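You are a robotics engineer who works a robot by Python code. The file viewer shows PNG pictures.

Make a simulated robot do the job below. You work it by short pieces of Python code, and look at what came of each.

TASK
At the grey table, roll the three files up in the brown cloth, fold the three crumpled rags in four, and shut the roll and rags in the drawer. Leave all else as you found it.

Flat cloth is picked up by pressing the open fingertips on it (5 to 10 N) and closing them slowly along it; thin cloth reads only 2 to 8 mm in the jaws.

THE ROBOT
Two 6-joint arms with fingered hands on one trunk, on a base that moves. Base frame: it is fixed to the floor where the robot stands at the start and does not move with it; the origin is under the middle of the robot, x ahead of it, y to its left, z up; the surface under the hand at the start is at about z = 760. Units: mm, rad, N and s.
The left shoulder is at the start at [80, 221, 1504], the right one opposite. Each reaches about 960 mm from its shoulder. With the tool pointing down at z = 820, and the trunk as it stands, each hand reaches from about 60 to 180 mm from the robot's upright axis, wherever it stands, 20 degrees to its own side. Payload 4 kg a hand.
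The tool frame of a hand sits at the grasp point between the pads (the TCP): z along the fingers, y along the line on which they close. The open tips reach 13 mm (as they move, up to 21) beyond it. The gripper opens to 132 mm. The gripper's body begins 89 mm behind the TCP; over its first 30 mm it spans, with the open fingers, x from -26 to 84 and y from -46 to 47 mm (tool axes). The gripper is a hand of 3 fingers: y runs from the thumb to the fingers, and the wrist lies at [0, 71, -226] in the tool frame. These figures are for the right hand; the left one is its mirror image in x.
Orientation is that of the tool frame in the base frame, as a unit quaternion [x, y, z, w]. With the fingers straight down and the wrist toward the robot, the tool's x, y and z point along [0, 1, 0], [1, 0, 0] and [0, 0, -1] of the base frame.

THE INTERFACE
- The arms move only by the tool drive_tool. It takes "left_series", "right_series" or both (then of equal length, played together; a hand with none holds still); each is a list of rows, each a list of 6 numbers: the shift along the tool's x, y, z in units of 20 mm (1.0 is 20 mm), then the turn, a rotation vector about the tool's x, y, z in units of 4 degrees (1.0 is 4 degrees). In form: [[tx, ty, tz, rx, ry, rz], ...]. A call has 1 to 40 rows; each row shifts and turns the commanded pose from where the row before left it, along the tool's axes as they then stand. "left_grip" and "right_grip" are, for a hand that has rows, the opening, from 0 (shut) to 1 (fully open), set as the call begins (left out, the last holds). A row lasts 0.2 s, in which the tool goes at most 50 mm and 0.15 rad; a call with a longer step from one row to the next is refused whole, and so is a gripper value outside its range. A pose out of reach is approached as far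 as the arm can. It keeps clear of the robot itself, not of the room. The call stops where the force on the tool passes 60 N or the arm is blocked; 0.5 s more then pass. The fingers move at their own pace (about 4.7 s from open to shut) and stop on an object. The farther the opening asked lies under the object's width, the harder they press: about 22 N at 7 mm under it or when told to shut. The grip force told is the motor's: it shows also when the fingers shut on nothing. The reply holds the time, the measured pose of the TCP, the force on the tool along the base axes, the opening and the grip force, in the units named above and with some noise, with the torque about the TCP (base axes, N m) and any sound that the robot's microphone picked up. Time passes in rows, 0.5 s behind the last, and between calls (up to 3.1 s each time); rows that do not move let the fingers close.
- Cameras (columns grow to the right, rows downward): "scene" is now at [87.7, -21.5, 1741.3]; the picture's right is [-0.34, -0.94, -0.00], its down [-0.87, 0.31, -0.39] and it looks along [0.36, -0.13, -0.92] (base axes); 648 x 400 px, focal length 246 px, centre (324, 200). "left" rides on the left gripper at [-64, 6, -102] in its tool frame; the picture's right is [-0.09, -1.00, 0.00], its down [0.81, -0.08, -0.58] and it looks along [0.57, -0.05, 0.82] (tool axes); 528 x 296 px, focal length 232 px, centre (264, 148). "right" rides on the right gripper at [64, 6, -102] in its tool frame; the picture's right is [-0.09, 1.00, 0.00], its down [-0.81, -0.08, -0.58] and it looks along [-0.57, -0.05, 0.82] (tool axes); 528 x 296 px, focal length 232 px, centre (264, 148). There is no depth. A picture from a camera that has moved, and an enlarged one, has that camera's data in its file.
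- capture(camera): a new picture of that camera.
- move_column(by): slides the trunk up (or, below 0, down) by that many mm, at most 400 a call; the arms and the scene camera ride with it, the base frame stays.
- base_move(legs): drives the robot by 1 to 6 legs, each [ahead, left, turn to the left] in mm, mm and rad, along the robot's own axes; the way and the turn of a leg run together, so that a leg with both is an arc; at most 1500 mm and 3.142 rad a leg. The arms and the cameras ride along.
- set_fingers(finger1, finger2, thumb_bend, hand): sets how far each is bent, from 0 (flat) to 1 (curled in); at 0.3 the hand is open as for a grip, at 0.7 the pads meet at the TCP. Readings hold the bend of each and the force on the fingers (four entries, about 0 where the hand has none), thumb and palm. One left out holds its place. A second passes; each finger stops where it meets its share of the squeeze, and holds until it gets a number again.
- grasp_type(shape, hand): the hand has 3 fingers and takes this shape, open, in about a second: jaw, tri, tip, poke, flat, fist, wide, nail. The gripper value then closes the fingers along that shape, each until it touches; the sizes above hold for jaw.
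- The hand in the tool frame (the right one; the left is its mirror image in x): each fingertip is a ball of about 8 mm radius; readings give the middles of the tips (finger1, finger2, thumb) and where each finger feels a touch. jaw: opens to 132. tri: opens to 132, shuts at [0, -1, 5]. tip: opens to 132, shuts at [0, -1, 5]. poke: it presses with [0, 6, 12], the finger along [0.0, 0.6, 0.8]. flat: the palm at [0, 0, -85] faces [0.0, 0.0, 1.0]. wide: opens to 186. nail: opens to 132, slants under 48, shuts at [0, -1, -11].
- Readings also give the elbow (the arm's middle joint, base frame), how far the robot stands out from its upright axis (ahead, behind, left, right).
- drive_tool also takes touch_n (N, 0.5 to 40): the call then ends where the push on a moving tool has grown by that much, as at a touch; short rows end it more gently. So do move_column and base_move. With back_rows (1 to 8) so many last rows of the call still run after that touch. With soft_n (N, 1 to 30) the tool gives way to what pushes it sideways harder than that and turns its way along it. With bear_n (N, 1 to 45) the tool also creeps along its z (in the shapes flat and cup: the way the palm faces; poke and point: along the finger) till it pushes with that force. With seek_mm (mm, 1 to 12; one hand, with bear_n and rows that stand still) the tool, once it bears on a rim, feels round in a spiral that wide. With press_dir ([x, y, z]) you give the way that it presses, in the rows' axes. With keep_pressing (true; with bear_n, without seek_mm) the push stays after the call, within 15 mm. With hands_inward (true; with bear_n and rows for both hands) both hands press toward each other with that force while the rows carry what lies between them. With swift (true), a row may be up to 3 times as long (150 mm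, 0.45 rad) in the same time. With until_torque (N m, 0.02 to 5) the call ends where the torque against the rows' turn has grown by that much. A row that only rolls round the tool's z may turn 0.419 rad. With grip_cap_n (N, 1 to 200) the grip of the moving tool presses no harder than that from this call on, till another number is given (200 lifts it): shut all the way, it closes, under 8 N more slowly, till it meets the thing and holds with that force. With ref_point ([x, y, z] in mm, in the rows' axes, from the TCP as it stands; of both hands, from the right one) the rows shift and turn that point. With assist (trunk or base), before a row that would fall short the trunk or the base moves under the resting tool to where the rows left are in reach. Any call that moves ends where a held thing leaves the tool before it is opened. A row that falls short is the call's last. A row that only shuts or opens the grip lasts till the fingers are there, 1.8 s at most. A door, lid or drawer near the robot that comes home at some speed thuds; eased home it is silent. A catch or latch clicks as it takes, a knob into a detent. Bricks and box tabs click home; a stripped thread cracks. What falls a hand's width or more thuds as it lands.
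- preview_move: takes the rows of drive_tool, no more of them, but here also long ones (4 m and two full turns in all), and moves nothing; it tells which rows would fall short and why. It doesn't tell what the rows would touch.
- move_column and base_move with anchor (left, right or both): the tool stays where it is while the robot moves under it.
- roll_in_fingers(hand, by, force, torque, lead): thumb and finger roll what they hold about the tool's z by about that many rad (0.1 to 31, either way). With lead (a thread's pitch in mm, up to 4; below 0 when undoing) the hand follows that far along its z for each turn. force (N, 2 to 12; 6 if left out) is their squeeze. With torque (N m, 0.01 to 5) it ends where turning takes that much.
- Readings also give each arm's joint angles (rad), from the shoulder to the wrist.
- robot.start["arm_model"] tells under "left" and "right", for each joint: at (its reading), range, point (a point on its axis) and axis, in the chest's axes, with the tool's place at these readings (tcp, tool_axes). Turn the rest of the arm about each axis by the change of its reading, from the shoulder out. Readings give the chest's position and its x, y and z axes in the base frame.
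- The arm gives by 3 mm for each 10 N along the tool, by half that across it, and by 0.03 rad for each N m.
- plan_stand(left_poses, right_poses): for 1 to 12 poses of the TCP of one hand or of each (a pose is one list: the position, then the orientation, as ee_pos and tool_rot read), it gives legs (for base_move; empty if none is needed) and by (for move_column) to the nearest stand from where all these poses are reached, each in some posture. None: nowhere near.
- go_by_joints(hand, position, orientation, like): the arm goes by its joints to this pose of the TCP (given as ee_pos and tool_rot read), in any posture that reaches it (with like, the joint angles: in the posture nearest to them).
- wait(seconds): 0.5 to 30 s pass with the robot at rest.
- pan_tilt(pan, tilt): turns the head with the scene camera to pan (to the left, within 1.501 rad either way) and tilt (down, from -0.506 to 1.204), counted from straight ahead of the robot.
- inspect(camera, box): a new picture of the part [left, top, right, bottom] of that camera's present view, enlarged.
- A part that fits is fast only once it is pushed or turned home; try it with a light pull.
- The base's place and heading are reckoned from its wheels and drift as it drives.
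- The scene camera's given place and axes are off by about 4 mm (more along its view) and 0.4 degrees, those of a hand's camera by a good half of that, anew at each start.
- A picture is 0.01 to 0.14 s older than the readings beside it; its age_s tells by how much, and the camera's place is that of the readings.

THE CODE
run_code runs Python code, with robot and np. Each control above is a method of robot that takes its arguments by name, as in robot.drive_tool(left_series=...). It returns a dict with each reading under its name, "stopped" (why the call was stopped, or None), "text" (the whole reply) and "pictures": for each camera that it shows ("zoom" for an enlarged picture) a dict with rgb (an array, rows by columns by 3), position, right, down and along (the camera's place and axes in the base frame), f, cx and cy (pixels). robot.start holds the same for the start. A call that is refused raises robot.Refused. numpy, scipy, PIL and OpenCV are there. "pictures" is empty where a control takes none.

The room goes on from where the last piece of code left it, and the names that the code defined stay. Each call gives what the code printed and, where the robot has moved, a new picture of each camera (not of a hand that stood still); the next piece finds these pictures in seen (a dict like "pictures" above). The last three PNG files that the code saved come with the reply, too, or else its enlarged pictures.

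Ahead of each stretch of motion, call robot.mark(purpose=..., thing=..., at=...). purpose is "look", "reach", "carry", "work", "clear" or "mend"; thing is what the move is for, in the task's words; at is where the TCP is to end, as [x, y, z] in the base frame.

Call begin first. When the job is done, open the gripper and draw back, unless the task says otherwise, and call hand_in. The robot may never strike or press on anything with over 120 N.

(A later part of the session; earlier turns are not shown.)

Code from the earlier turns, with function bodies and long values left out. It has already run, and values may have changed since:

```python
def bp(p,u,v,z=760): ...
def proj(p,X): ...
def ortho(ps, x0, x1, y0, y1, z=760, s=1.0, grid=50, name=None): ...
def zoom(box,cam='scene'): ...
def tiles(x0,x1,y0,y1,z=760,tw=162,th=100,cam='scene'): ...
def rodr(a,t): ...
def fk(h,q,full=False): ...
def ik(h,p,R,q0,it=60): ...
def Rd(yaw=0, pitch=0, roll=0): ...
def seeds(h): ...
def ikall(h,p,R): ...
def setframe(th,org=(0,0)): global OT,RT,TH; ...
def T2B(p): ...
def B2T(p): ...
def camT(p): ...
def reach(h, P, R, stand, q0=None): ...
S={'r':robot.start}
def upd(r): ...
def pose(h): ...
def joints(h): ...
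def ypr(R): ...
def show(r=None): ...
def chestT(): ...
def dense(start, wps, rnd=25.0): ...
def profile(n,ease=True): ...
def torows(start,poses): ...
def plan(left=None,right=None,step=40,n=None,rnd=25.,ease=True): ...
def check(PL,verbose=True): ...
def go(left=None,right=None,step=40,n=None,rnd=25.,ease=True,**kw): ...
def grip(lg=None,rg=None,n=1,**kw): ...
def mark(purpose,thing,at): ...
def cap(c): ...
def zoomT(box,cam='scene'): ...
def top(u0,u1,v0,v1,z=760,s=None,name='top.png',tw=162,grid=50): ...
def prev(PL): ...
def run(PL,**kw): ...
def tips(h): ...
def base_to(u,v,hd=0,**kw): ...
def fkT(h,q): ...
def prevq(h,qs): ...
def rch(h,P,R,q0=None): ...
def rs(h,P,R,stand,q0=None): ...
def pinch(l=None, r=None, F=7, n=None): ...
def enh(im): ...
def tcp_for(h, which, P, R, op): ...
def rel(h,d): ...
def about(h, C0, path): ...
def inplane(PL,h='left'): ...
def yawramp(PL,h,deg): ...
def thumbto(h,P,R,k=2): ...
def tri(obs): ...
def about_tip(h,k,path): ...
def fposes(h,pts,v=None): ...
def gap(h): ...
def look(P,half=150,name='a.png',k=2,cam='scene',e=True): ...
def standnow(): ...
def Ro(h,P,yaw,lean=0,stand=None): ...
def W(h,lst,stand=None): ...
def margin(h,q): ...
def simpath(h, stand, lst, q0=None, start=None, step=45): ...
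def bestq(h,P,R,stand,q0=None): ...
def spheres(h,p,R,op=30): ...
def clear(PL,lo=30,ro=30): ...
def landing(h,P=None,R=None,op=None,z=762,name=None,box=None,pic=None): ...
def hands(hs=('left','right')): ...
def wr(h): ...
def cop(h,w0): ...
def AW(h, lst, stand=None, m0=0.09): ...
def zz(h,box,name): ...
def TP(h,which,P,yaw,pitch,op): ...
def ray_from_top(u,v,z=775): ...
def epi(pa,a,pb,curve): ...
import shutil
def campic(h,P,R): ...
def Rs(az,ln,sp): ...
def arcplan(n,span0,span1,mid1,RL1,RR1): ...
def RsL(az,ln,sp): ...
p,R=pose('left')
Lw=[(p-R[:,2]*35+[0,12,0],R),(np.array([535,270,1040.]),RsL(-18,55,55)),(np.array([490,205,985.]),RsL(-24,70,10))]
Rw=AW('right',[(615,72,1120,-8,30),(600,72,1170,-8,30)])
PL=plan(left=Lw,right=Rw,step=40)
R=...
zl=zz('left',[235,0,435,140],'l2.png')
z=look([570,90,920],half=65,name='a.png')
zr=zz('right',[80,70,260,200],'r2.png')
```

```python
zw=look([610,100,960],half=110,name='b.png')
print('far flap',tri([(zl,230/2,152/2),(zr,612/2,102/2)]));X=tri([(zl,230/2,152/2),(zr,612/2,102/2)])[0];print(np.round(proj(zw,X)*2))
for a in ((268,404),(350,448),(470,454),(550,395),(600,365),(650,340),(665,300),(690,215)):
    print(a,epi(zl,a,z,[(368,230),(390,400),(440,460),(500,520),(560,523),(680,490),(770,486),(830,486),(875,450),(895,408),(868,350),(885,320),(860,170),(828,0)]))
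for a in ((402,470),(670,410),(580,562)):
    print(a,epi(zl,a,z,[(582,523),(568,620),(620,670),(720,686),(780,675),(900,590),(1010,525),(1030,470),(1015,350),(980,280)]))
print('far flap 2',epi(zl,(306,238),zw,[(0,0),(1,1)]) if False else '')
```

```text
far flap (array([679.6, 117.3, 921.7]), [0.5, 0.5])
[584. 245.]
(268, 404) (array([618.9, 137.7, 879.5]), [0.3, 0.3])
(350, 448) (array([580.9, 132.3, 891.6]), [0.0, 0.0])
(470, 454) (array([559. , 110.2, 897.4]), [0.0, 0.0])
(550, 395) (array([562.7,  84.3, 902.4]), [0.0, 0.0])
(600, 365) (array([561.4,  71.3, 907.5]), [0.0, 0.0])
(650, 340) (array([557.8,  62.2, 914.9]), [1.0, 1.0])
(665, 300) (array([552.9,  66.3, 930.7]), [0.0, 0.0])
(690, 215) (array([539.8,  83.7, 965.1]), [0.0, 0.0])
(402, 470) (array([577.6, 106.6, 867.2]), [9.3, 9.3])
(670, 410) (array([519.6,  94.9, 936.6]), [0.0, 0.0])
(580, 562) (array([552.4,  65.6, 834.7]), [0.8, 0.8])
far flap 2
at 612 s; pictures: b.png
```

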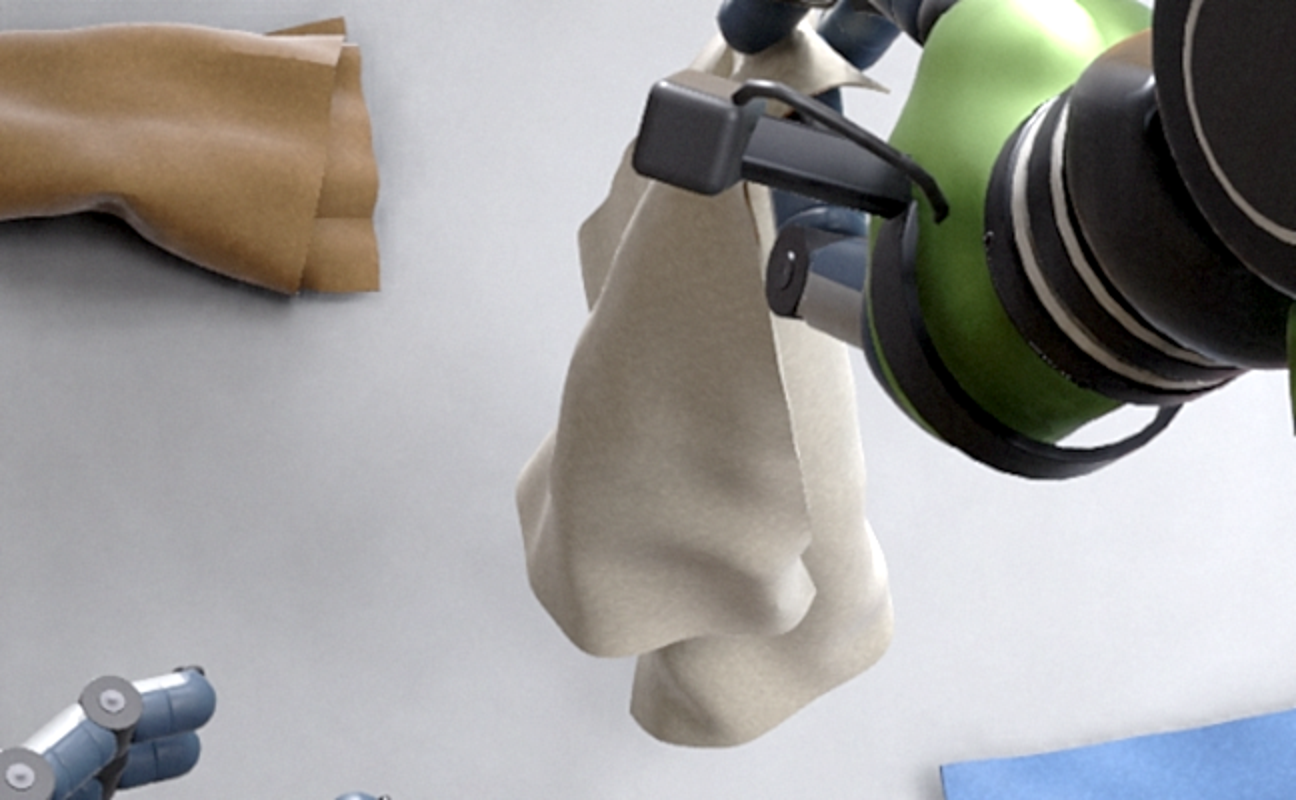

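```python
p,R=pose('right');zt=R[:,2];print('az',np.degrees(np.arctan2(zt[1],zt[0])),'lean',np.degrees(np.arccos(-zt[2])))
print(robot.start['arm_model']['right'][-1] if isinstance(robot.start['arm_model']['right'],list) else [j['range'] for j in robot.start['arm_model']['right']['joints']])
for P in ((590,70,1150),(620,60,1070),(450,60,890)):
  for az,ln,sp in ((90,55,120),(90,55,150),(90,55,175),(70,55,150),(70,65,170),(90,70,170),(50,60,170)):
    q,ok=reach('right',P,Rs(az,ln,sp),standnow(),np.array([0.2,-0.2,2.0,0.4,-1.5,-2.0]));print(P,az,ln,sp,ok,np.round(q,2),round(float(margin('right',q)),2))
```

```text
az 22.441837478607958 lean 49.811774221917446
Traceback (most recent call last):
  File "code245", line 2, in <module>
    print(robot.start['arm_model']['right'][-1] if isinstance(robot.start['arm_model']['right'],list) else [j['range'] for j in robot.start['arm_model']['right']['joints']])
                                                                                                                                ~~~~~~~~~~~~~~~~~~~~~~~~~~~~~~~~~^^^^^^^^^^
KeyError: 'joints'
at 612 s; pictures: none, as the robot has not moved
```

```python
m=robot.start['arm_model']['right'];print(m.keys(),m.get('range'))
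for P in ((590,70,1150),(620,60,1070),(450,60,890)):
  for az,ln,sp in ((90,55,120),(90,55,150),(90,55,175),(70,55,150),(70,65,170),(90,70,170),(50,60,170)):
    q,ok=reach('right',P,Rs(az,ln,sp),standnow(),np.array([0.2,-0.2,2.0,0.4,-1.5,-2.0]));print(P,az,ln,sp,ok,np.round(q,2),round(float(margin('right',q)),2))
```

```text
dict_keys(['at', 'range', 'point', 'axis', 'slides', 'tcp', 'tool_axes']) [[-1.8675, 1.8675], [-1.15192, 2.16421], [0.0, 0.0], [0.03491, 2.56563], [-2.86234, 2.86234], [-2.00713, 2.00713], [-3.00197, 3.00197]]
(590, 70, 1150) 90 55 120 True [-0.02 -0.06  2.1   0.31 -1.69 -1.82] 0.22
(590, 70, 1150) 90 55 150 True [ 0.03 -0.14  2.12  0.49 -1.35 -2.3 ] 0.2
(590, 70, 1150) 90 55 175 True [ 0.08 -0.18  2.08  0.78 -1.16 -2.8 ] 0.2
(590, 70, 1150) 70 55 150 True [-0.08 -0.29  2.24  0.18 -1.19 -1.89] 0.07
(590, 70, 1150) 70 65 170 True [ 0.03 -0.37  2.16  0.62 -0.8  -2.42] 0.09
(590, 70, 1150) 90 70 170 True [ 0.17 -0.19  1.96  1.04 -1.13 -2.81] 0.19
(590, 70, 1150) 50 60 170 True [-0.27 -0.47  2.27 -0.26 -0.76 -1.51] 0.05
(620, 60, 1070) 90 55 120 True [ 0.01 -0.03  1.83  0.32 -1.46 -1.92] 0.35
(620, 60, 1070) 90 55 150 True [ 0.05 -0.1   1.84  0.54 -1.15 -2.45] 0.28
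(620, 60, 1070) 90 55 175 False [ 0.11 -0.12  1.79  0.88 -1.02 -3.  ] 0.0
(620, 60, 1070) 70 55 150 True [-0.04 -0.24  1.97  0.24 -0.97 -1.99] 0.16
(620, 60, 1070) 70 65 170 True [ 0.06 -0.29  1.86  0.81 -0.66 -2.66] 0.09
(620, 60, 1070) 90 70 170 False [ 0.18 -0.1   1.64  1.15 -1.04 -3.  ] 0.0
(620, 60, 1070) 50 60 170 True [-0.2  -0.39  1.99 -0.22 -0.54 -1.55] 0.32
(450, 60, 890) 90 55 120 True [ 0.02 -0.39  1.61  0.41 -0.92 -2.15] 0.1
(450, 60, 890) 90 55 150 True [ 0.11 -0.42  1.56  0.87 -0.71 -2.98] 0.01
(450, 60, 890) 90 55 175 False [ 0.3  -0.35  1.42  1.29 -0.91 -3.  ] 0.0
(450, 60, 890) 70 55 150 True [-0.1  -0.54  1.62  0.5  -0.33 -2.28] 0.22
(450, 60, 890) 70 65 170 False [ 0.4  -0.44  1.34  1.63 -0.74 -3.  ] -0.06
(450, 60, 890) 90 70 170 False [ 0.43 -0.22  1.11  1.45 -1.1  -3.  ] 0.0
(450, 60, 890) 50 60 170 True [-0.66 -0.58  1.5   1.45  0.52 -2.93] 0.07
at 612 s; pictures: none, as the robot has not moved
```

```python
PL=plan(right=[(np.array([595,75,1160.]),Rs(80,55,158))],step=40);print(len(PL['right']),prev(PL),clear(PL,36,0))
mark('work','beige rag',(595,75,1160))
run(PL)
hands()
z=look([600,110,950],half=130,name='a.png')
```

```text
22 [] [187 188 190 185 182 179 178 179 180 183 188 193 199 205 204 203 202 201
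 201 200 199 199]
t 617.3 stopped: None | base [137. 133.] 0.0 chest z 1584.1
  left [489.4 205.  984.7] ypr [ 62.5   9.3 -69.9] open 35.7 gripF 0.0 F [ 1.  -1.2 -2.7] ff [0.0, 0.1, 0.1, 0.1, 0.1, 0.0] q [-0.   -0.6   1.73  1.38 -1.06 -0.21]
  right [ 595.3   74.2 1159.8] ypr [156.9  17.7 -53.2] open 0.0 gripF 21.7 F [3.7 7.9 4.3] ff [0.0, 0.1, 0.0, 0.1, 0.0, 0.1] q [-0.02 -0.22  2.2   0.4  -1.18 -2.23]
   right joints allow a turn about the tool's z of: [1.047, -0.524]
gaps 53.2 7.2
at 618 s; pictures: scene, right, left.png, right.png, a.png
```

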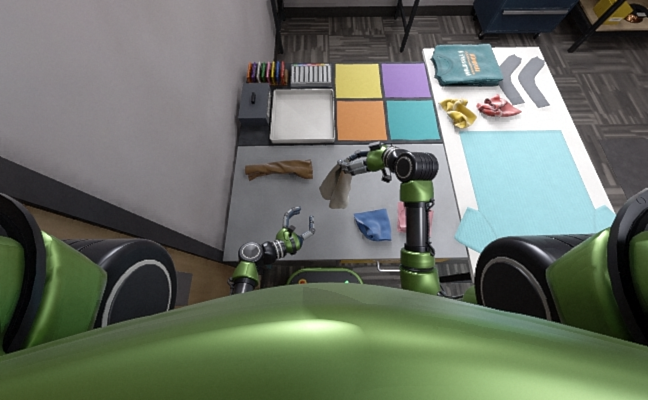

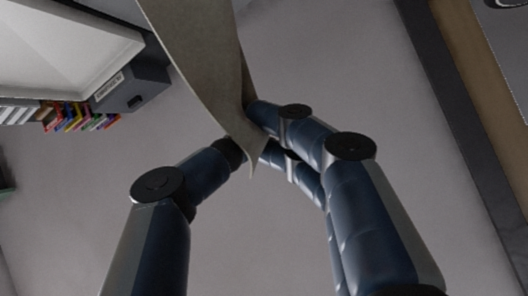

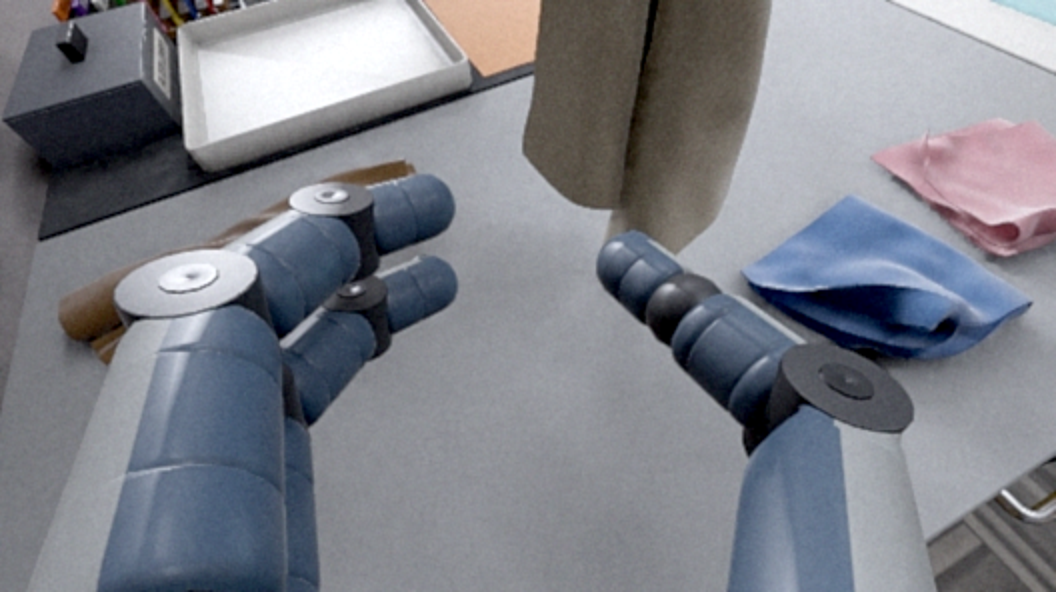

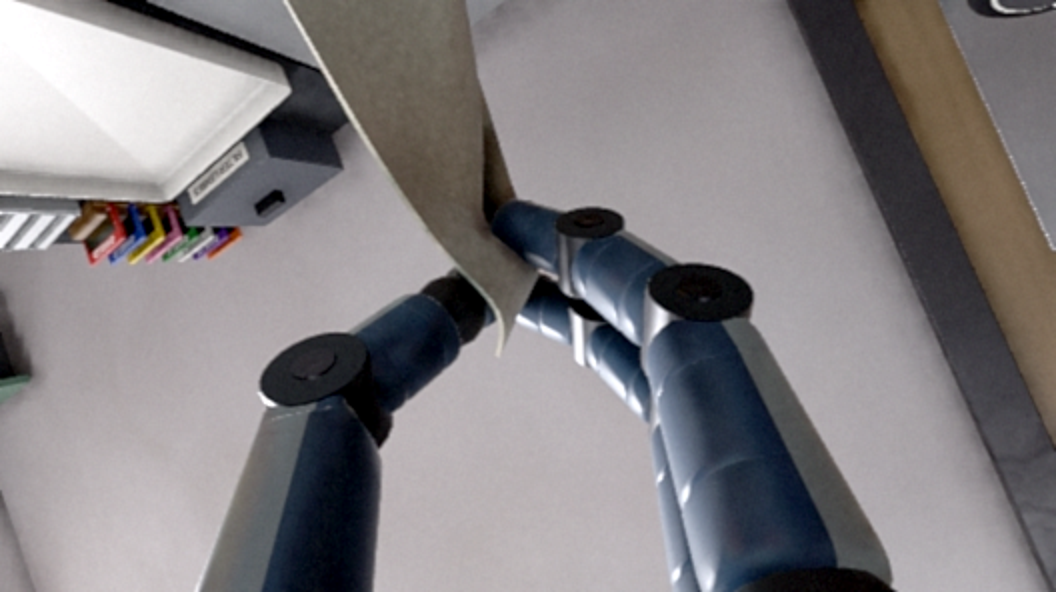

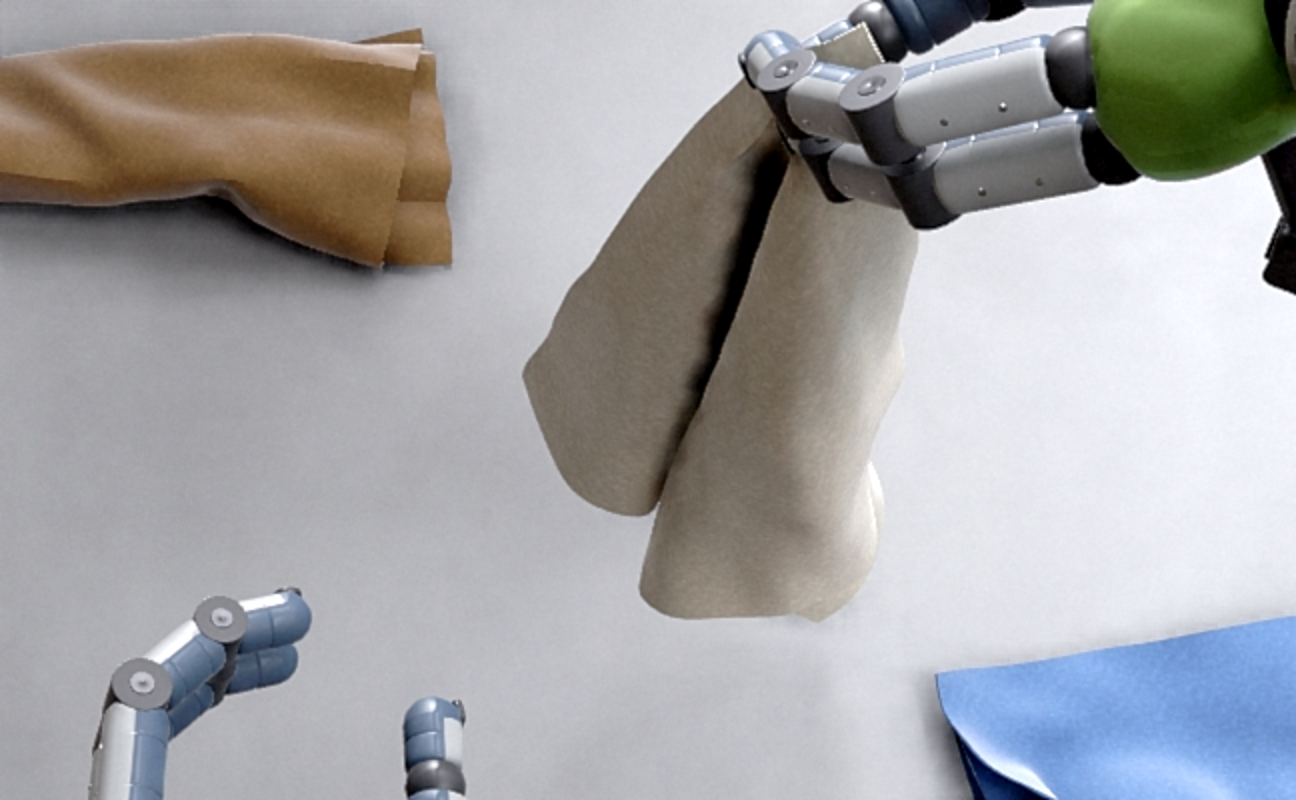

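```python
zl=zz('left',[235,0,385,125],'l2.png')
z=look([630,135,915],half=55,name='a.png')
zr=zz('right',[200,70,330,190],'r2.png')
```

```text
at 621 s; pictures: l2.png, a.png, r2.png
```

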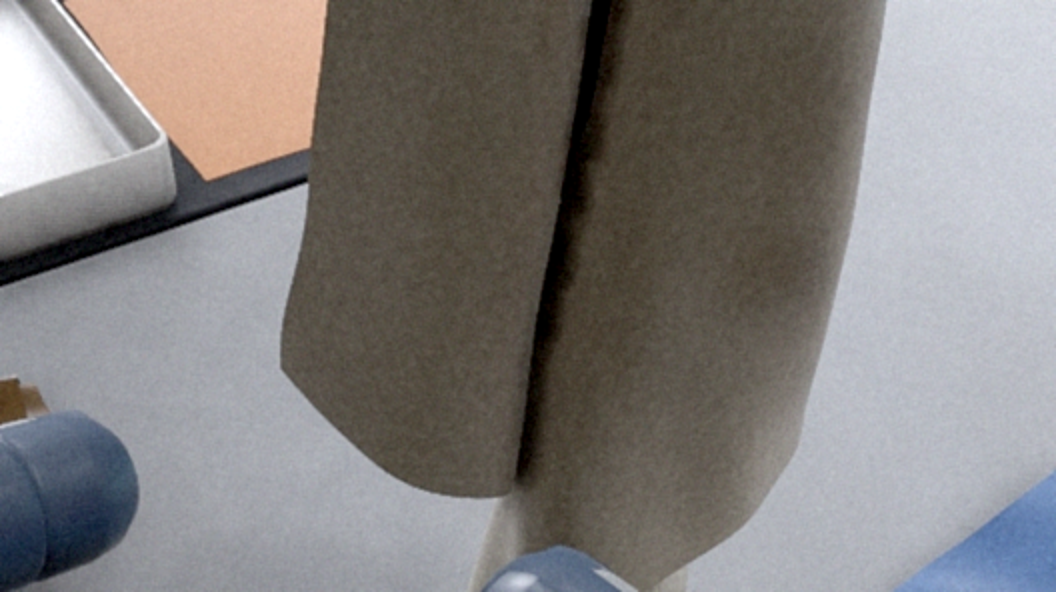

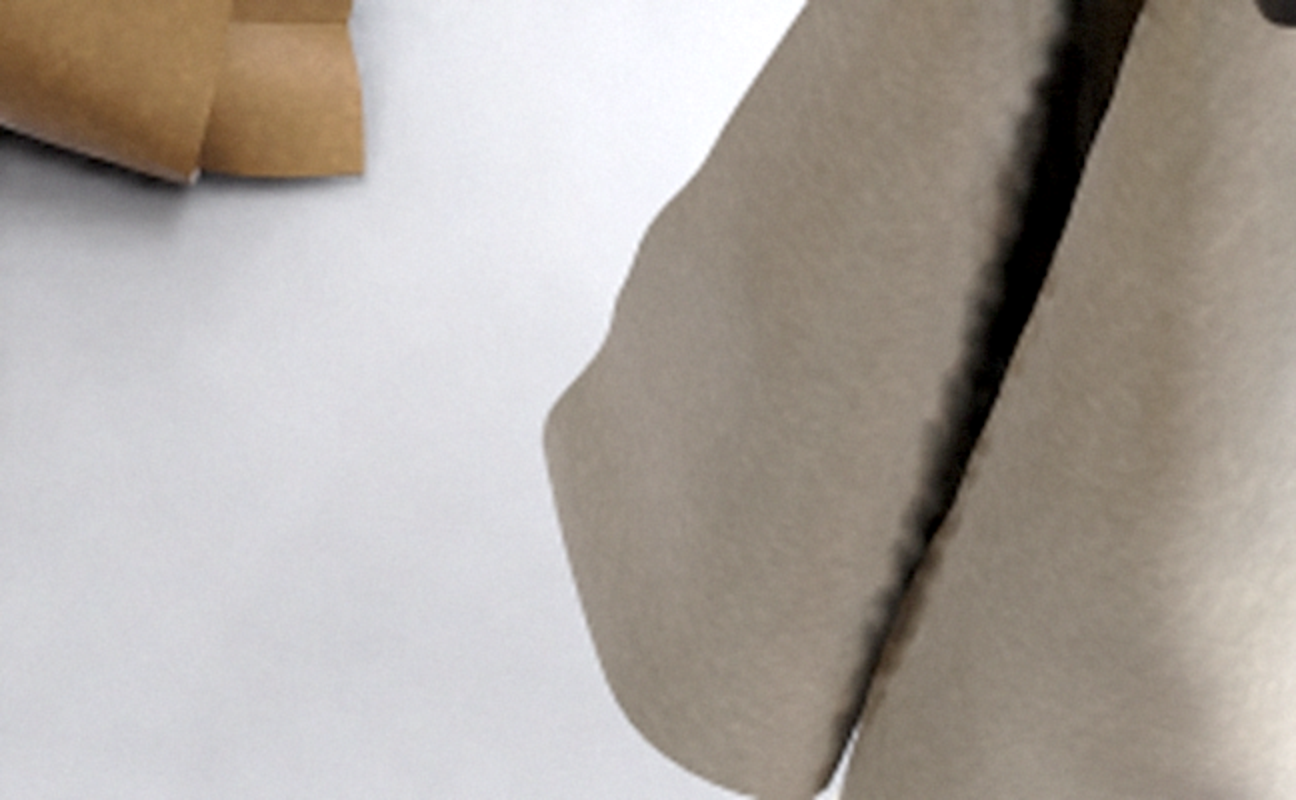

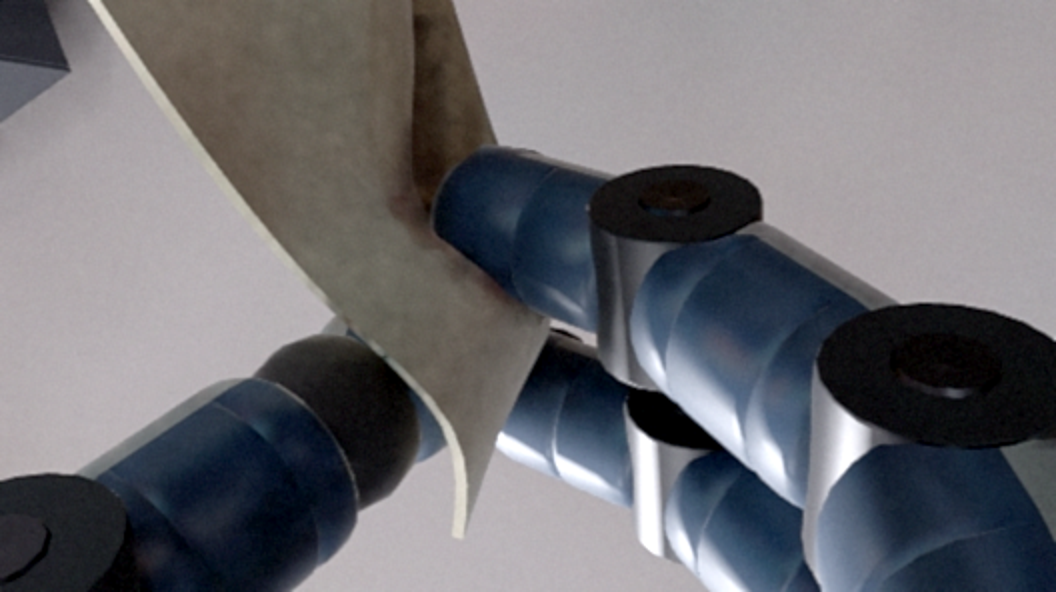

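```python
Hc=tri([(zl,282/2,368/2),(z,545/2,436/2)]);print(Hc,np.linalg.norm(Hc[0]-pose('right')[0]))
for a in ((290,300),(302,240),(310,150),(320,50)):
    print('up',a,epi(zl,a,z,[(545,436),(560,395),(605,345),(618,290),(650,225),(700,170),(805,0)]))
for a in ((310,398),(350,440),(400,475),(450,493),(510,494)):
    print('bottom',a,epi(zl,a,z,[(545,436),(570,560),(610,685),(660,750),(750,795),(815,797),(850,735)]))
```

```text
(array([631.1, 151.4, 904.3]), [0.4, 0.4]) 269.3041040307182
up (290, 300) (array([621.2, 150.9, 929.4]), [0.0, 0.0])
up (302, 240) (array([611.5, 150.8, 949.5]), [0.0, 0.0])
up (310, 150) (array([625. , 141.6, 959.4]), [0.0, 0.0])
up (320, 50) (array([621.5, 139.6, 979.9]), [0.0, 0.0])
bottom (310, 398) (array([618.7, 149.3, 902.7]), [0.0, 0.0])
bottom (350, 440) (array([605.4, 145.4, 897.8]), [0.0, 0.0])
bottom (400, 475) (array([592. , 138.8, 894.2]), [0.0, 0.0])
bottom (450, 493) (array([585.6, 128.5, 888.6]), [0.0, 0.0])
bottom (510, 494) (array([583.8, 113. , 882.7]), [0.7, 0.7])
at 621 s; pictures: none, as the robot has not moved
```

```python
for P in ((595,75,1160),(540,75,1160),(560,110,1150)):
  for az in (110,125,140):
    q,ok=reach('right',P,Rs(az,55,158),standnow(),joints('right'));print('R',P,az,ok,np.round(q,2),round(float(margin('right',q)),2))
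for P in ((575,145,922),(520,145,922),(520,145,960)):
  for az,ln in ((-85,75),(-100,75),(-115,75),(-100,60),(-115,60)):
    q,ok=reach('left',P,RsL(az,ln,0),standnow(),joints('left'));print('L',P,az,ln,ok,np.round(q,2),round(float(margin('left',q)),2))
```

```text
R (595, 75, 1160) 110 True [ 0.06  0.02  1.95  0.76 -1.5  -2.7 ] 0.3
R (595, 75, 1160) 125 True [ 0.04  0.15  1.8   0.85 -1.64 -2.88] 0.13
R (595, 75, 1160) 140 False [-0.    0.26  1.65  0.91 -1.78 -3.  ] 0.0
R (540, 75, 1160) 110 True [ 0.07 -0.12  2.1   0.76 -1.51 -2.7 ] 0.21
R (540, 75, 1160) 125 True [ 0.04  0.    1.97  0.85 -1.66 -2.86] 0.14
R (540, 75, 1160) 140 True [-0.    0.12  1.84  0.92 -1.8  -3.  ] 0.0
R (560, 110, 1150) 110 True [-0.04 -0.07  2.03  0.71 -1.42 -2.65] 0.29
R (560, 110, 1150) 125 True [-0.05  0.05  1.89  0.82 -1.57 -2.83] 0.17
R (560, 110, 1150) 140 True [-0.08  0.17  1.75  0.89 -1.72 -2.99] 0.01
L (575, 145, 922) -85 75 False [ 0.03  0.52  0.17  0.91 -1.8  -0.86] -0.11
L (575, 145, 922) -100 75 False [-0.02  0.64  0.03  0.69 -1.86 -0.98] -0.25
L (575, 145, 922) -115 75 False [-0.08  0.69  0.03  0.51 -1.87 -1.06] -0.25
L (575, 145, 922) -100 60 True [-0.07  0.53  0.36  0.67 -1.89 -0.67] 0.07
L (575, 145, 922) -115 60 False [-0.12  0.73  0.03  0.45 -1.84 -0.87] -0.25
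L (520, 145, 922) -85 75 True [ 0.04  0.21  0.68  0.96 -1.92 -0.69] 0.08
L (520, 145, 922) -100 75 False [-0.02  0.59  0.03  0.71 -1.84 -1.01] -0.25
L (520, 145, 922) -115 75 False [-0.09  0.64  0.03  0.53 -1.88 -1.07] -0.25
L (520, 145, 922) -100 60 False [-0.07  0.24  0.84  0.73 -2.01 -0.53] 0.0
L (520, 145, 922) -115 60 False [-0.14  0.46  0.49  0.52 -2.01 -0.76] 0.0
L (520, 145, 960) -85 75 False [ 0.04  0.09  0.98  1.03 -2.01 -0.52] 0.0
L (520, 145, 960) -100 75 False [-0.02  0.3   0.69  0.83 -2.01 -0.72] 0.0
L (520, 145, 960) -115 75 False [-0.09  0.62  0.14  0.57 -2.01 -1.01] -0.14
L (520, 145, 960) -100 60 False [-0.07  0.16  1.08  0.79 -2.01 -0.4 ] 0.0
L (520, 145, 960) -115 60 False [-0.13  0.33  0.85  0.59 -2.01 -0.63] 0.0
at 621 s; pictures: none, as the robot has not moved
```

```python
for P in ((565,143,928),(590,143,928),(565,110,928),(590,110,940)):
  for az,ln,sp in ((-90,55,0),(-90,62,0),(-90,62,-15),(-98,58,0),(-98,58,-15),(-98,58,12)):
    out=[]
    for d in (0,55):
        R=RsL(az,ln,sp);q,ok=reach('left',np.array(P)+[0,d,d*0.3],R,standnow(),joints('left'));out+=[ok,np.round(q,2).tolist(),round(float(margin('left',q)),2)]
    print(P,az,ln,sp,out)
```

```text
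(565, 143, 928) -90 55 0 [True, [-0.07, 0.23, 0.93, 0.81, -1.96, -0.32], 0.05, False, [0.07, 0.2, 1.03, 0.74, -2.01, -0.36], 0.0]
(565, 143, 928) -90 62 0 [True, [-0.03, 0.28, 0.78, 0.84, -1.94, -0.47], 0.06, False, [0.1, 0.25, 0.88, 0.77, -2.01, -0.5], 0.0]
(565, 143, 928) -90 62 -15 [True, [-0.01, 0.33, 0.65, 0.97, -1.97, -0.29], 0.04, False, [0.12, 0.28, 0.78, 0.9, -2.01, -0.28], 0.0]
(565, 143, 928) -98 58 0 [True, [-0.07, 0.36, 0.71, 0.72, -1.99, -0.5], 0.02, False, [0.05, 0.31, 0.84, 0.65, -2.01, -0.54], 0.0]
(565, 143, 928) -98 58 -15 [True, [-0.05, 0.41, 0.57, 0.85, -2.0, -0.32], 0.01, False, [0.08, 0.35, 0.73, 0.78, -2.01, -0.32], 0.0]
(565, 143, 928) -98 58 12 [True, [-0.09, 0.31, 0.82, 0.63, -1.96, -0.65], 0.05, False, [0.03, 0.27, 0.94, 0.56, -2.01, -0.71], 0.0]
(590, 143, 928) -90 55 0 [True, [-0.06, 0.32, 0.8, 0.79, -1.93, -0.35], 0.08, False, [0.06, 0.29, 0.91, 0.73, -2.01, -0.39], 0.0]
(590, 143, 928) -90 62 0 [True, [-0.03, 0.4, 0.59, 0.82, -1.9, -0.52], 0.11, False, [0.09, 0.35, 0.73, 0.76, -2.01, -0.53], 0.0]
(590, 143, 928) -90 62 -15 [True, [-0.01, 0.49, 0.36, 0.93, -1.9, -0.39], 0.08, False, [0.11, 0.4, 0.59, 0.88, -2.01, -0.34], 0.0]
(590, 143, 928) -98 58 0 [True, [-0.07, 0.5, 0.47, 0.69, -1.91, -0.57], 0.1, False, [0.05, 0.42, 0.67, 0.63, -2.01, -0.58], 0.0]
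(590, 143, 928) -98 58 -15 [False, [-0.05, 0.56, 0.3, 0.81, -1.92, -0.41], 0.02, False, [0.07, 0.48, 0.5, 0.74, -2.01, -0.39], 0.0]
(590, 143, 928) -98 58 12 [True, [-0.09, 0.42, 0.64, 0.61, -1.9, -0.7], 0.1, False, [0.03, 0.37, 0.79, 0.54, -2.01, -0.74], 0.0]
(565, 110, 928) -90 55 0 [True, [-0.14, 0.24, 0.92, 0.85, -1.9, -0.27], 0.11, False, [-0.01, 0.2, 1.03, 0.79, -2.01, -0.3], 0.0]
(565, 110, 928) -90 62 0 [True, [-0.11, 0.29, 0.76, 0.9, -1.89, -0.42], 0.12, False, [0.02, 0.24, 0.89, 0.83, -2.01, -0.44], 0.0]
(565, 110, 928) -90 62 -15 [True, [-0.09, 0.33, 0.63, 1.03, -1.91, -0.25], 0.1, False, [0.04, 0.27, 0.79, 0.97, -2.01, -0.23], 0.0]
(565, 110, 928) -98 58 0 [True, [-0.15, 0.37, 0.68, 0.77, -1.93, -0.46], 0.07, False, [-0.02, 0.31, 0.84, 0.71, -2.01, -0.48], 0.0]
(565, 110, 928) -98 58 -15 [True, [-0.12, 0.43, 0.54, 0.9, -1.95, -0.28], 0.06, False, [-0.0, 0.34, 0.73, 0.84, -2.01, -0.26], 0.0]
(565, 110, 928) -98 58 12 [True, [-0.16, 0.33, 0.79, 0.68, -1.91, -0.6], 0.1, False, [-0.04, 0.27, 0.93, 0.61, -2.01, -0.64], 0.0]
(590, 110, 940) -90 55 0 [True, [-0.14, 0.31, 0.86, 0.85, -1.91, -0.27], 0.09, False, [-0.01, 0.26, 0.98, 0.8, -2.01, -0.29], 0.0]
(590, 110, 940) -90 62 0 [True, [-0.1, 0.36, 0.69, 0.89, -1.89, -0.43], 0.11, False, [0.02, 0.31, 0.84, 0.84, -2.01, -0.43], 0.0]
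(590, 110, 940) -90 62 -15 [True, [-0.08, 0.41, 0.55, 1.02, -1.91, -0.26], 0.1, False, [0.04, 0.34, 0.73, 0.97, -2.01, -0.23], 0.0]
(590, 110, 940) -98 58 0 [True, [-0.14, 0.46, 0.59, 0.77, -1.93, -0.47], 0.08, False, [-0.02, 0.38, 0.77, 0.71, -2.01, -0.48], 0.0]
(590, 110, 940) -98 58 -15 [True, [-0.12, 0.54, 0.38, 0.88, -1.92, -0.32], 0.08, False, [-0.0, 0.42, 0.65, 0.84, -2.01, -0.27], 0.0]
(590, 110, 940) -98 58 12 [True, [-0.16, 0.4, 0.71, 0.67, -1.91, -0.61], 0.1, False, [-0.04, 0.34, 0.87, 0.61, -2.01, -0.64], 0.0]
at 621 s; pictures: none, as the robot has not moved
```

```python
Rw=[(np.array([605,62,1163.]),Rs(127,55,156))]
Rg=RsL(-80,58,15)
Lw=[(np.array([545,215,965.]),RsL(-55,63,12)),(np.array([580,186,938.]),Rg)]
PL=plan(left=Lw,right=Rw,step=36);print(len(PL['left']),prev(PL),clear(PL,40,0))
q,ok=reach('left',*Lw[-1],standnow(),joints('left'));print(ok,np.round(q,2))
mark('reach','beige rag',(582,125,928))
run(PL,lg=40)
hands(('left',))
z=look([585,145,920],half=75,name='a.png')
```

```text
12 [] [199 197 195 193 192 191 189 185 181 177 174 173]
True [ 0.05  0.14  1.11  0.74 -1.92 -0.49]
t 623.4 stopped: None | base [137. 133.] 0.0 chest z 1584.1
  left [580.8 185.8 938.1] ypr [  1.9  12.4 -56.9] open 39.3 gripF 0.1 F [-0.7 -2.  -2.3] ff [0.1, 0.1, 0.1, 0.0, 0.1, 0.0] q [ 0.06  0.13  1.13  0.74 -1.93 -0.49]
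  right [ 605.9   62.1 1163.4] ypr [-157.3   19.6  -52.3] open 0.0 gripF 21.8 F [3.2 8.  4.1] ff [0.1, 0.1, 0.0, 0.0, 0.1, 0.1] q [ 0.05  0.18  1.78  0.84 -1.69 -2.88]
   left joints allow a turn about the tool's z of: [2.618, -3.491] | right joints allow a turn about the tool's z of: [0.873, 0.0]
gaps 57.1 7.2
at 624 s; pictures: scene, right, left, left.png, a.png
```

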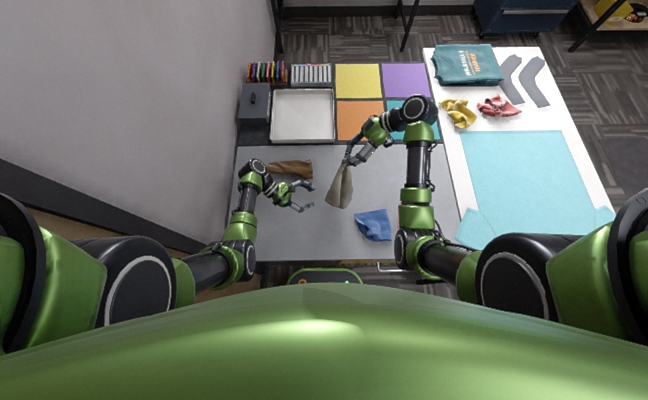

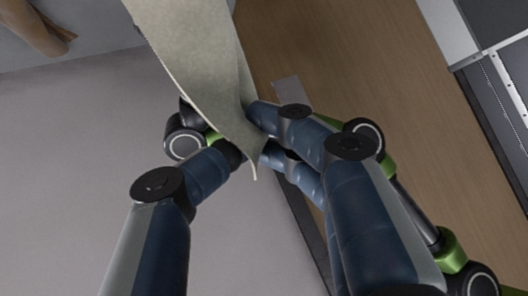

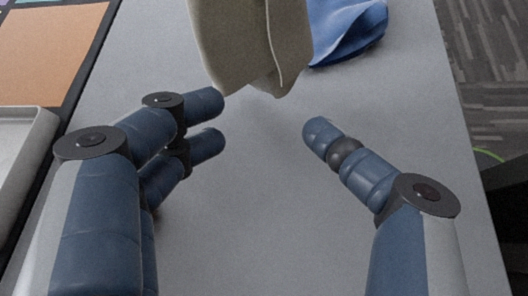

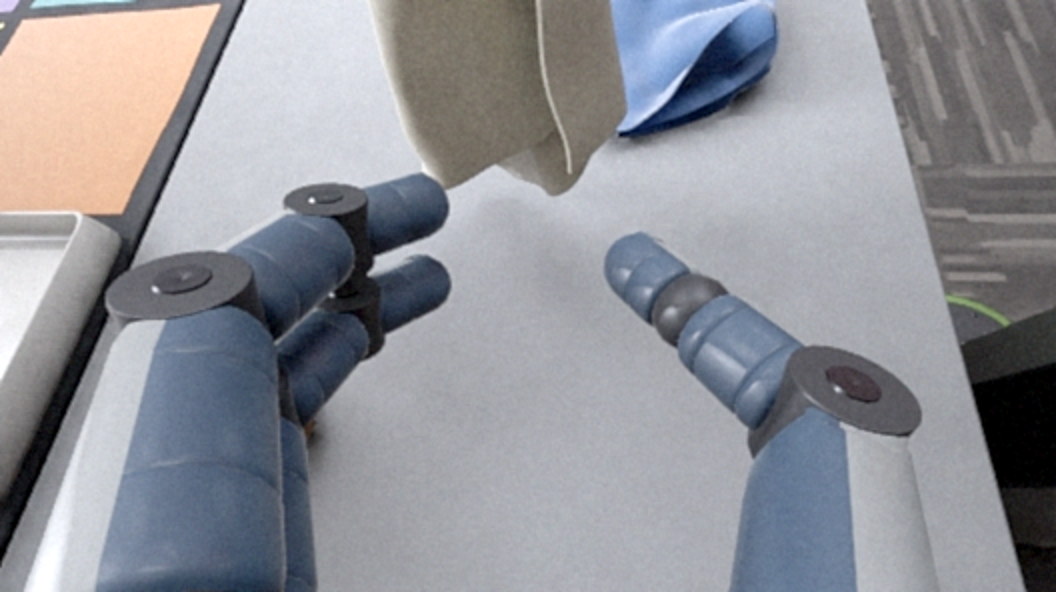

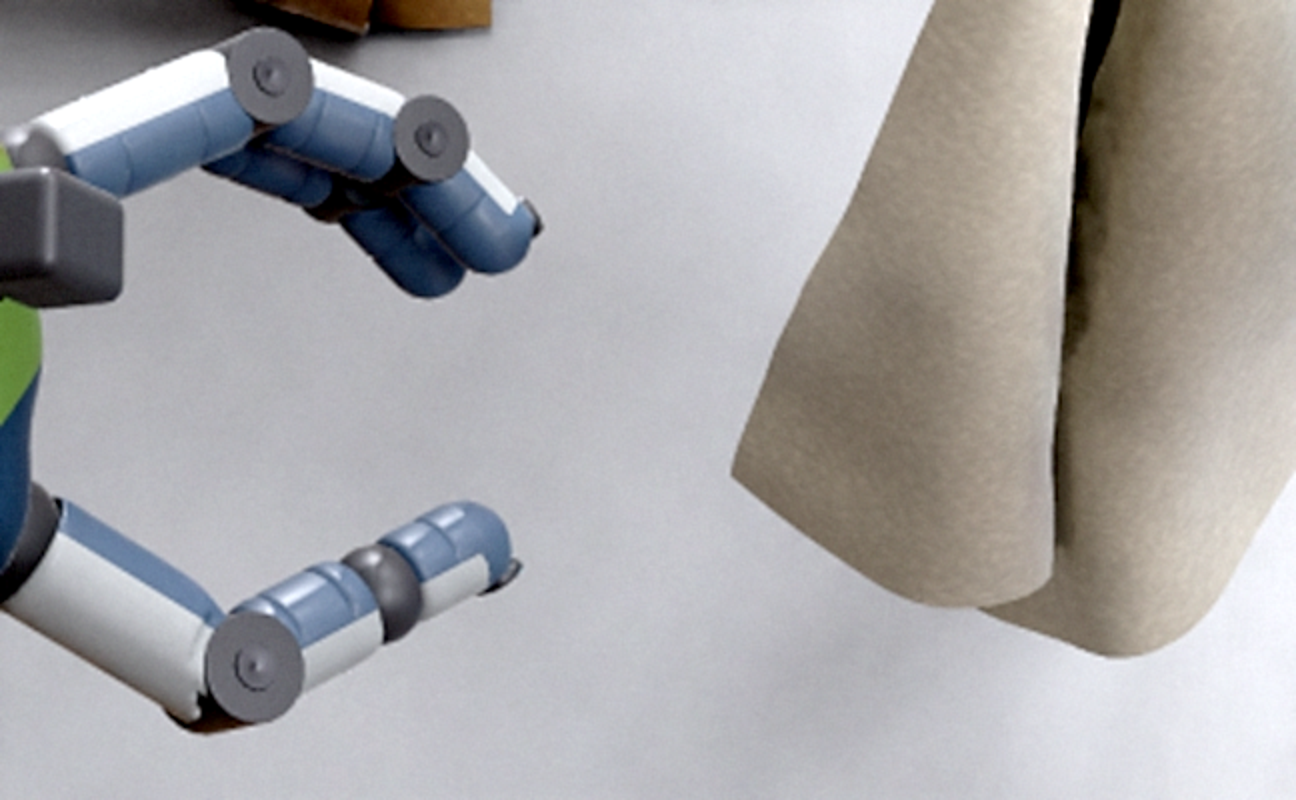

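```python
Lp=S['left_pic'];Hc=tri([(Lp,569/2,173/2),(z,731/2,472/2)]);print(Hc)
for a in ((565,148),(553,110),(544,70),(539,20)):
    print('up',a,epi(Lp,a,z,[(731,472),(775,350),(810,275),(850,210),(935,0)]))
for a in ((583,160),(600,145),(622,118)):
    print('bottom',a,epi(Lp,a,z,[(731,472),(800,525),(880,580),(950,606),(1010,600),(1050,575)]))
Rp=cap('right')
print('far lobe',np.round(bp(Lp,440/2,190/2,895)),np.round(bp(Lp,440/2,190/2,910)),np.round(bp(Lp,440/2,190/2,880)))
```

```text
(array([575.7, 131.9, 908.9]), [1.9, 1.9])
up (565, 148) (array([574.9, 130.8, 919.7]), [0.0, 0.0])
up (553, 110) (array([577.8, 128. , 934.2]), [0.0, 0.0])
up (544, 70) (array([579.5, 125.8, 947.5]), [0.0, 0.0])
up (539, 20) (array([579.4, 124. , 961.8]), [0.0, 0.0])
bottom (583, 160) (array([570.3, 114.4, 892.4]), [0.0, 0.0])
bottom (600, 145) (array([563.8, 103. , 887.6]), [0.0, 0.0])
bottom (622, 118) (array([556.4, 103.7, 904.2]), [1.1, 1.1])
far lobe [627. 130. 895.] [621. 140. 910.] [634. 119. 880.]
at 625 s; pictures: none, as the robot has not moved
```

```python
mark('reach','beige rag',(570,117,927))
go(left=[(np.array([573,150,932.]),Rg),(np.array([569.5,117,927.5]),Rg)],step=20,lg=28)
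hands(('left',));shutil.copy('left.png','l2.png')
grip(lg=0,n=6)
hands(('left',))
z=look([580,125,925],half=75,name='a.png')
```

```text
t 626.5 stopped: None | base [137. 133.] 0.0 chest z 1584.1
  left [569.1 116.8 927. ] ypr [  2.   12.7 -57.2] open 27.9 gripF 0.1 F [-0.5 -1.3 -1.6] ff [0.0, 0.0, 0.0, 0.0, 0.0, 0.1] q [-0.12  0.11  1.1   0.83 -1.79 -0.4 ]
  right [ 605.8   62.  1162.9] ypr [-157.3   19.6  -52.3] open 0.0 gripF 21.5 F [3.2 7.7 3.8] ff [0.1, 0.0, 0.0, 0.0, 0.1, 0.0] q [ 0.05  0.18  1.78  0.84 -1.69 -2.88]
   left joints allow a turn about the tool's z of: [2.443, -3.316]
gaps 45.0 7.2
t 628.9 stopped: None | base [137. 133.] 0.0 chest z 1584.1
  left [569.5 116.9 927.7] ypr [  1.9  12.7 -57.2] open 0.0 gripF 21.8 F [-0.8 -2.  -0.2] ff [0.0, 0.1, 0.0, 0.0, 0.0, 0.0] q [-0.12  0.12  1.11  0.83 -1.79 -0.4 ]
  right [ 605.7   62.2 1162.4] ypr [-157.3   19.6  -52.3] open 0.0 gripF 22.5 F [3.  8.  2.5] ff [0.0, 0.0, 0.0, 0.1, 0.0, 0.1] q [ 0.05  0.18  1.78  0.84 -1.69 -2.88]
   left joints allow a turn about the tool's z of: [2.443, -3.316]
gaps 9.9 7.2
at 629 s; pictures: scene, left, l2.png, left.png, a.png
```

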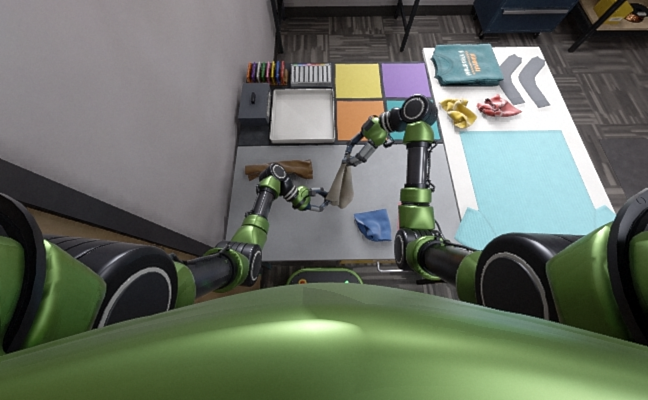

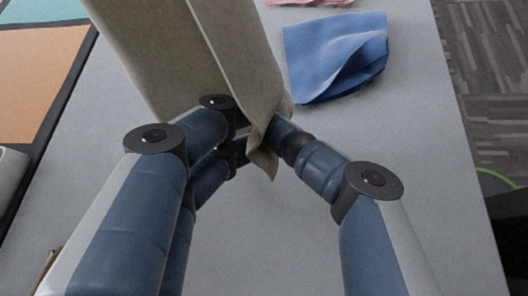

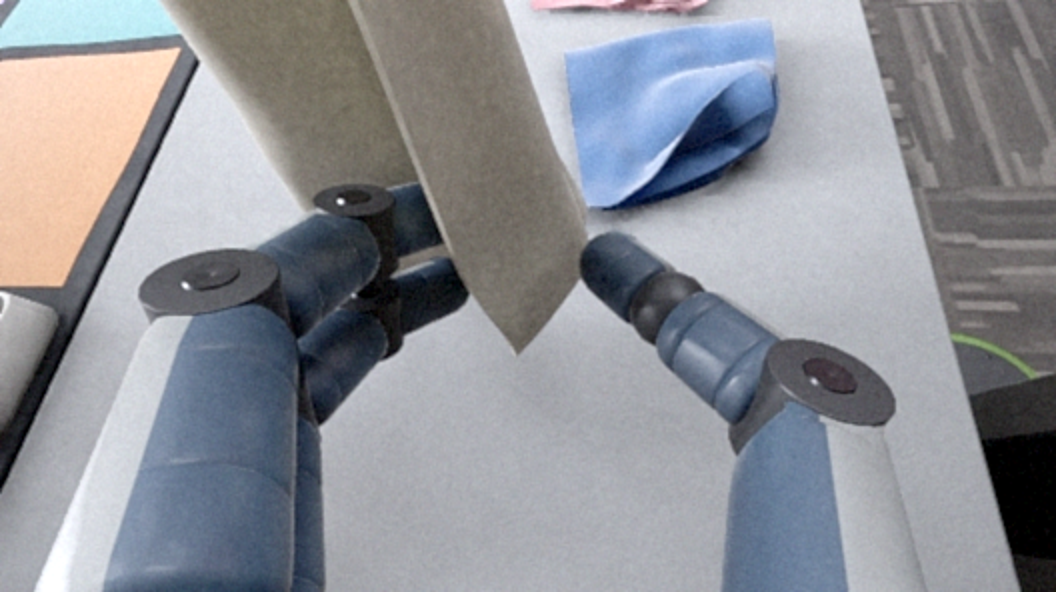

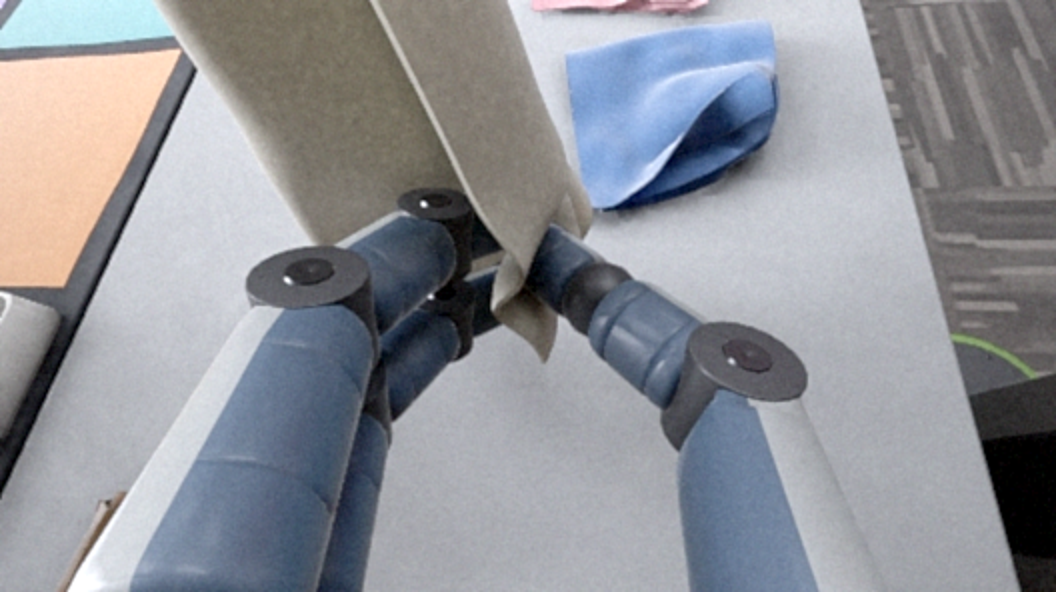

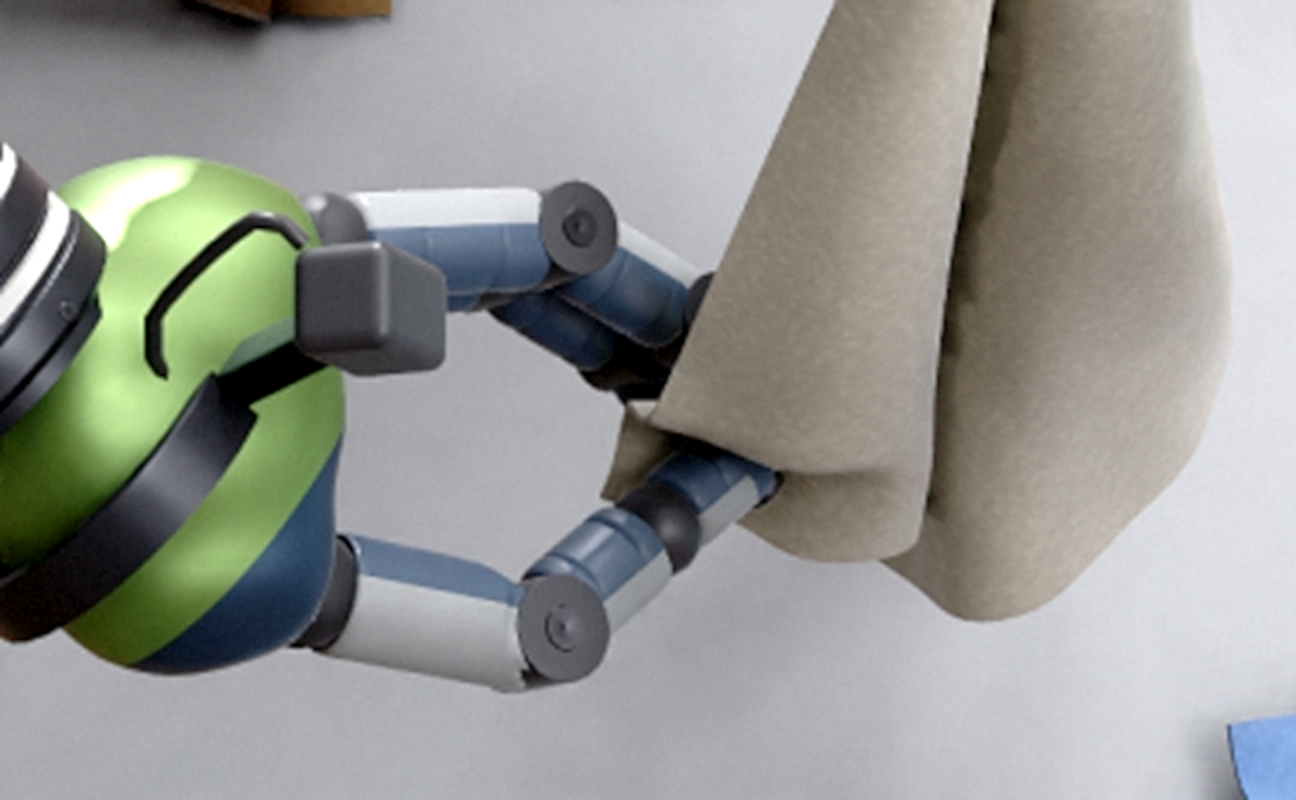

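```python
RL1=Ro('left',(625,296,1075),5,38);RR1=Rs(86,55,160)
s0=np.linalg.norm(pose('left')[0]-pose('right')[0]);print(s0)
PL=arcplan(14,s0-3,236,(625,180,1075),RL1,RR1)
print(prev(PL),clear(PL,0,0))
mark('work','beige rag',(625,298,1075))
run(PL)
hands()
z=look([625,180,950],half=200,name='a.png')
```

```text
243.69610173328576
[] [129 131 133 135 138 140 143 145 149 152 156 159 162 164]
t 633.2 stopped: None | base [137. 133.] 0.0 chest z 1584.1
  left [ 624.4  297.9 1075.3] ypr [  8.7  37.  -10.1] open 0.0 gripF 22.2 F [ 0.1 -2.9 -3.3] ff [0.0, 0.0, 0.0, 0.0, 0.0, 0.0] q [-0.09 -0.12  2.06  0.16 -1.96  0.19]
  right [ 624.2   62.7 1075.1] ypr [164.3  16.3 -53.5] open 0.0 gripF 22.1 F [3.6 8.4 4.5] ff [0.0, 0.0, 0.0, 0.0, 0.0, 0.0] q [ 0.05 -0.14  1.87  0.61 -1.04 -2.57]
   left joints allow a turn about the tool's z of: [3.142, -2.618] | right joints allow a turn about the tool's z of: [1.571, -0.175]
gaps 8.1 7.2
at 634 s; pictures: scene, right, left, left.png, right.png, a.png
```

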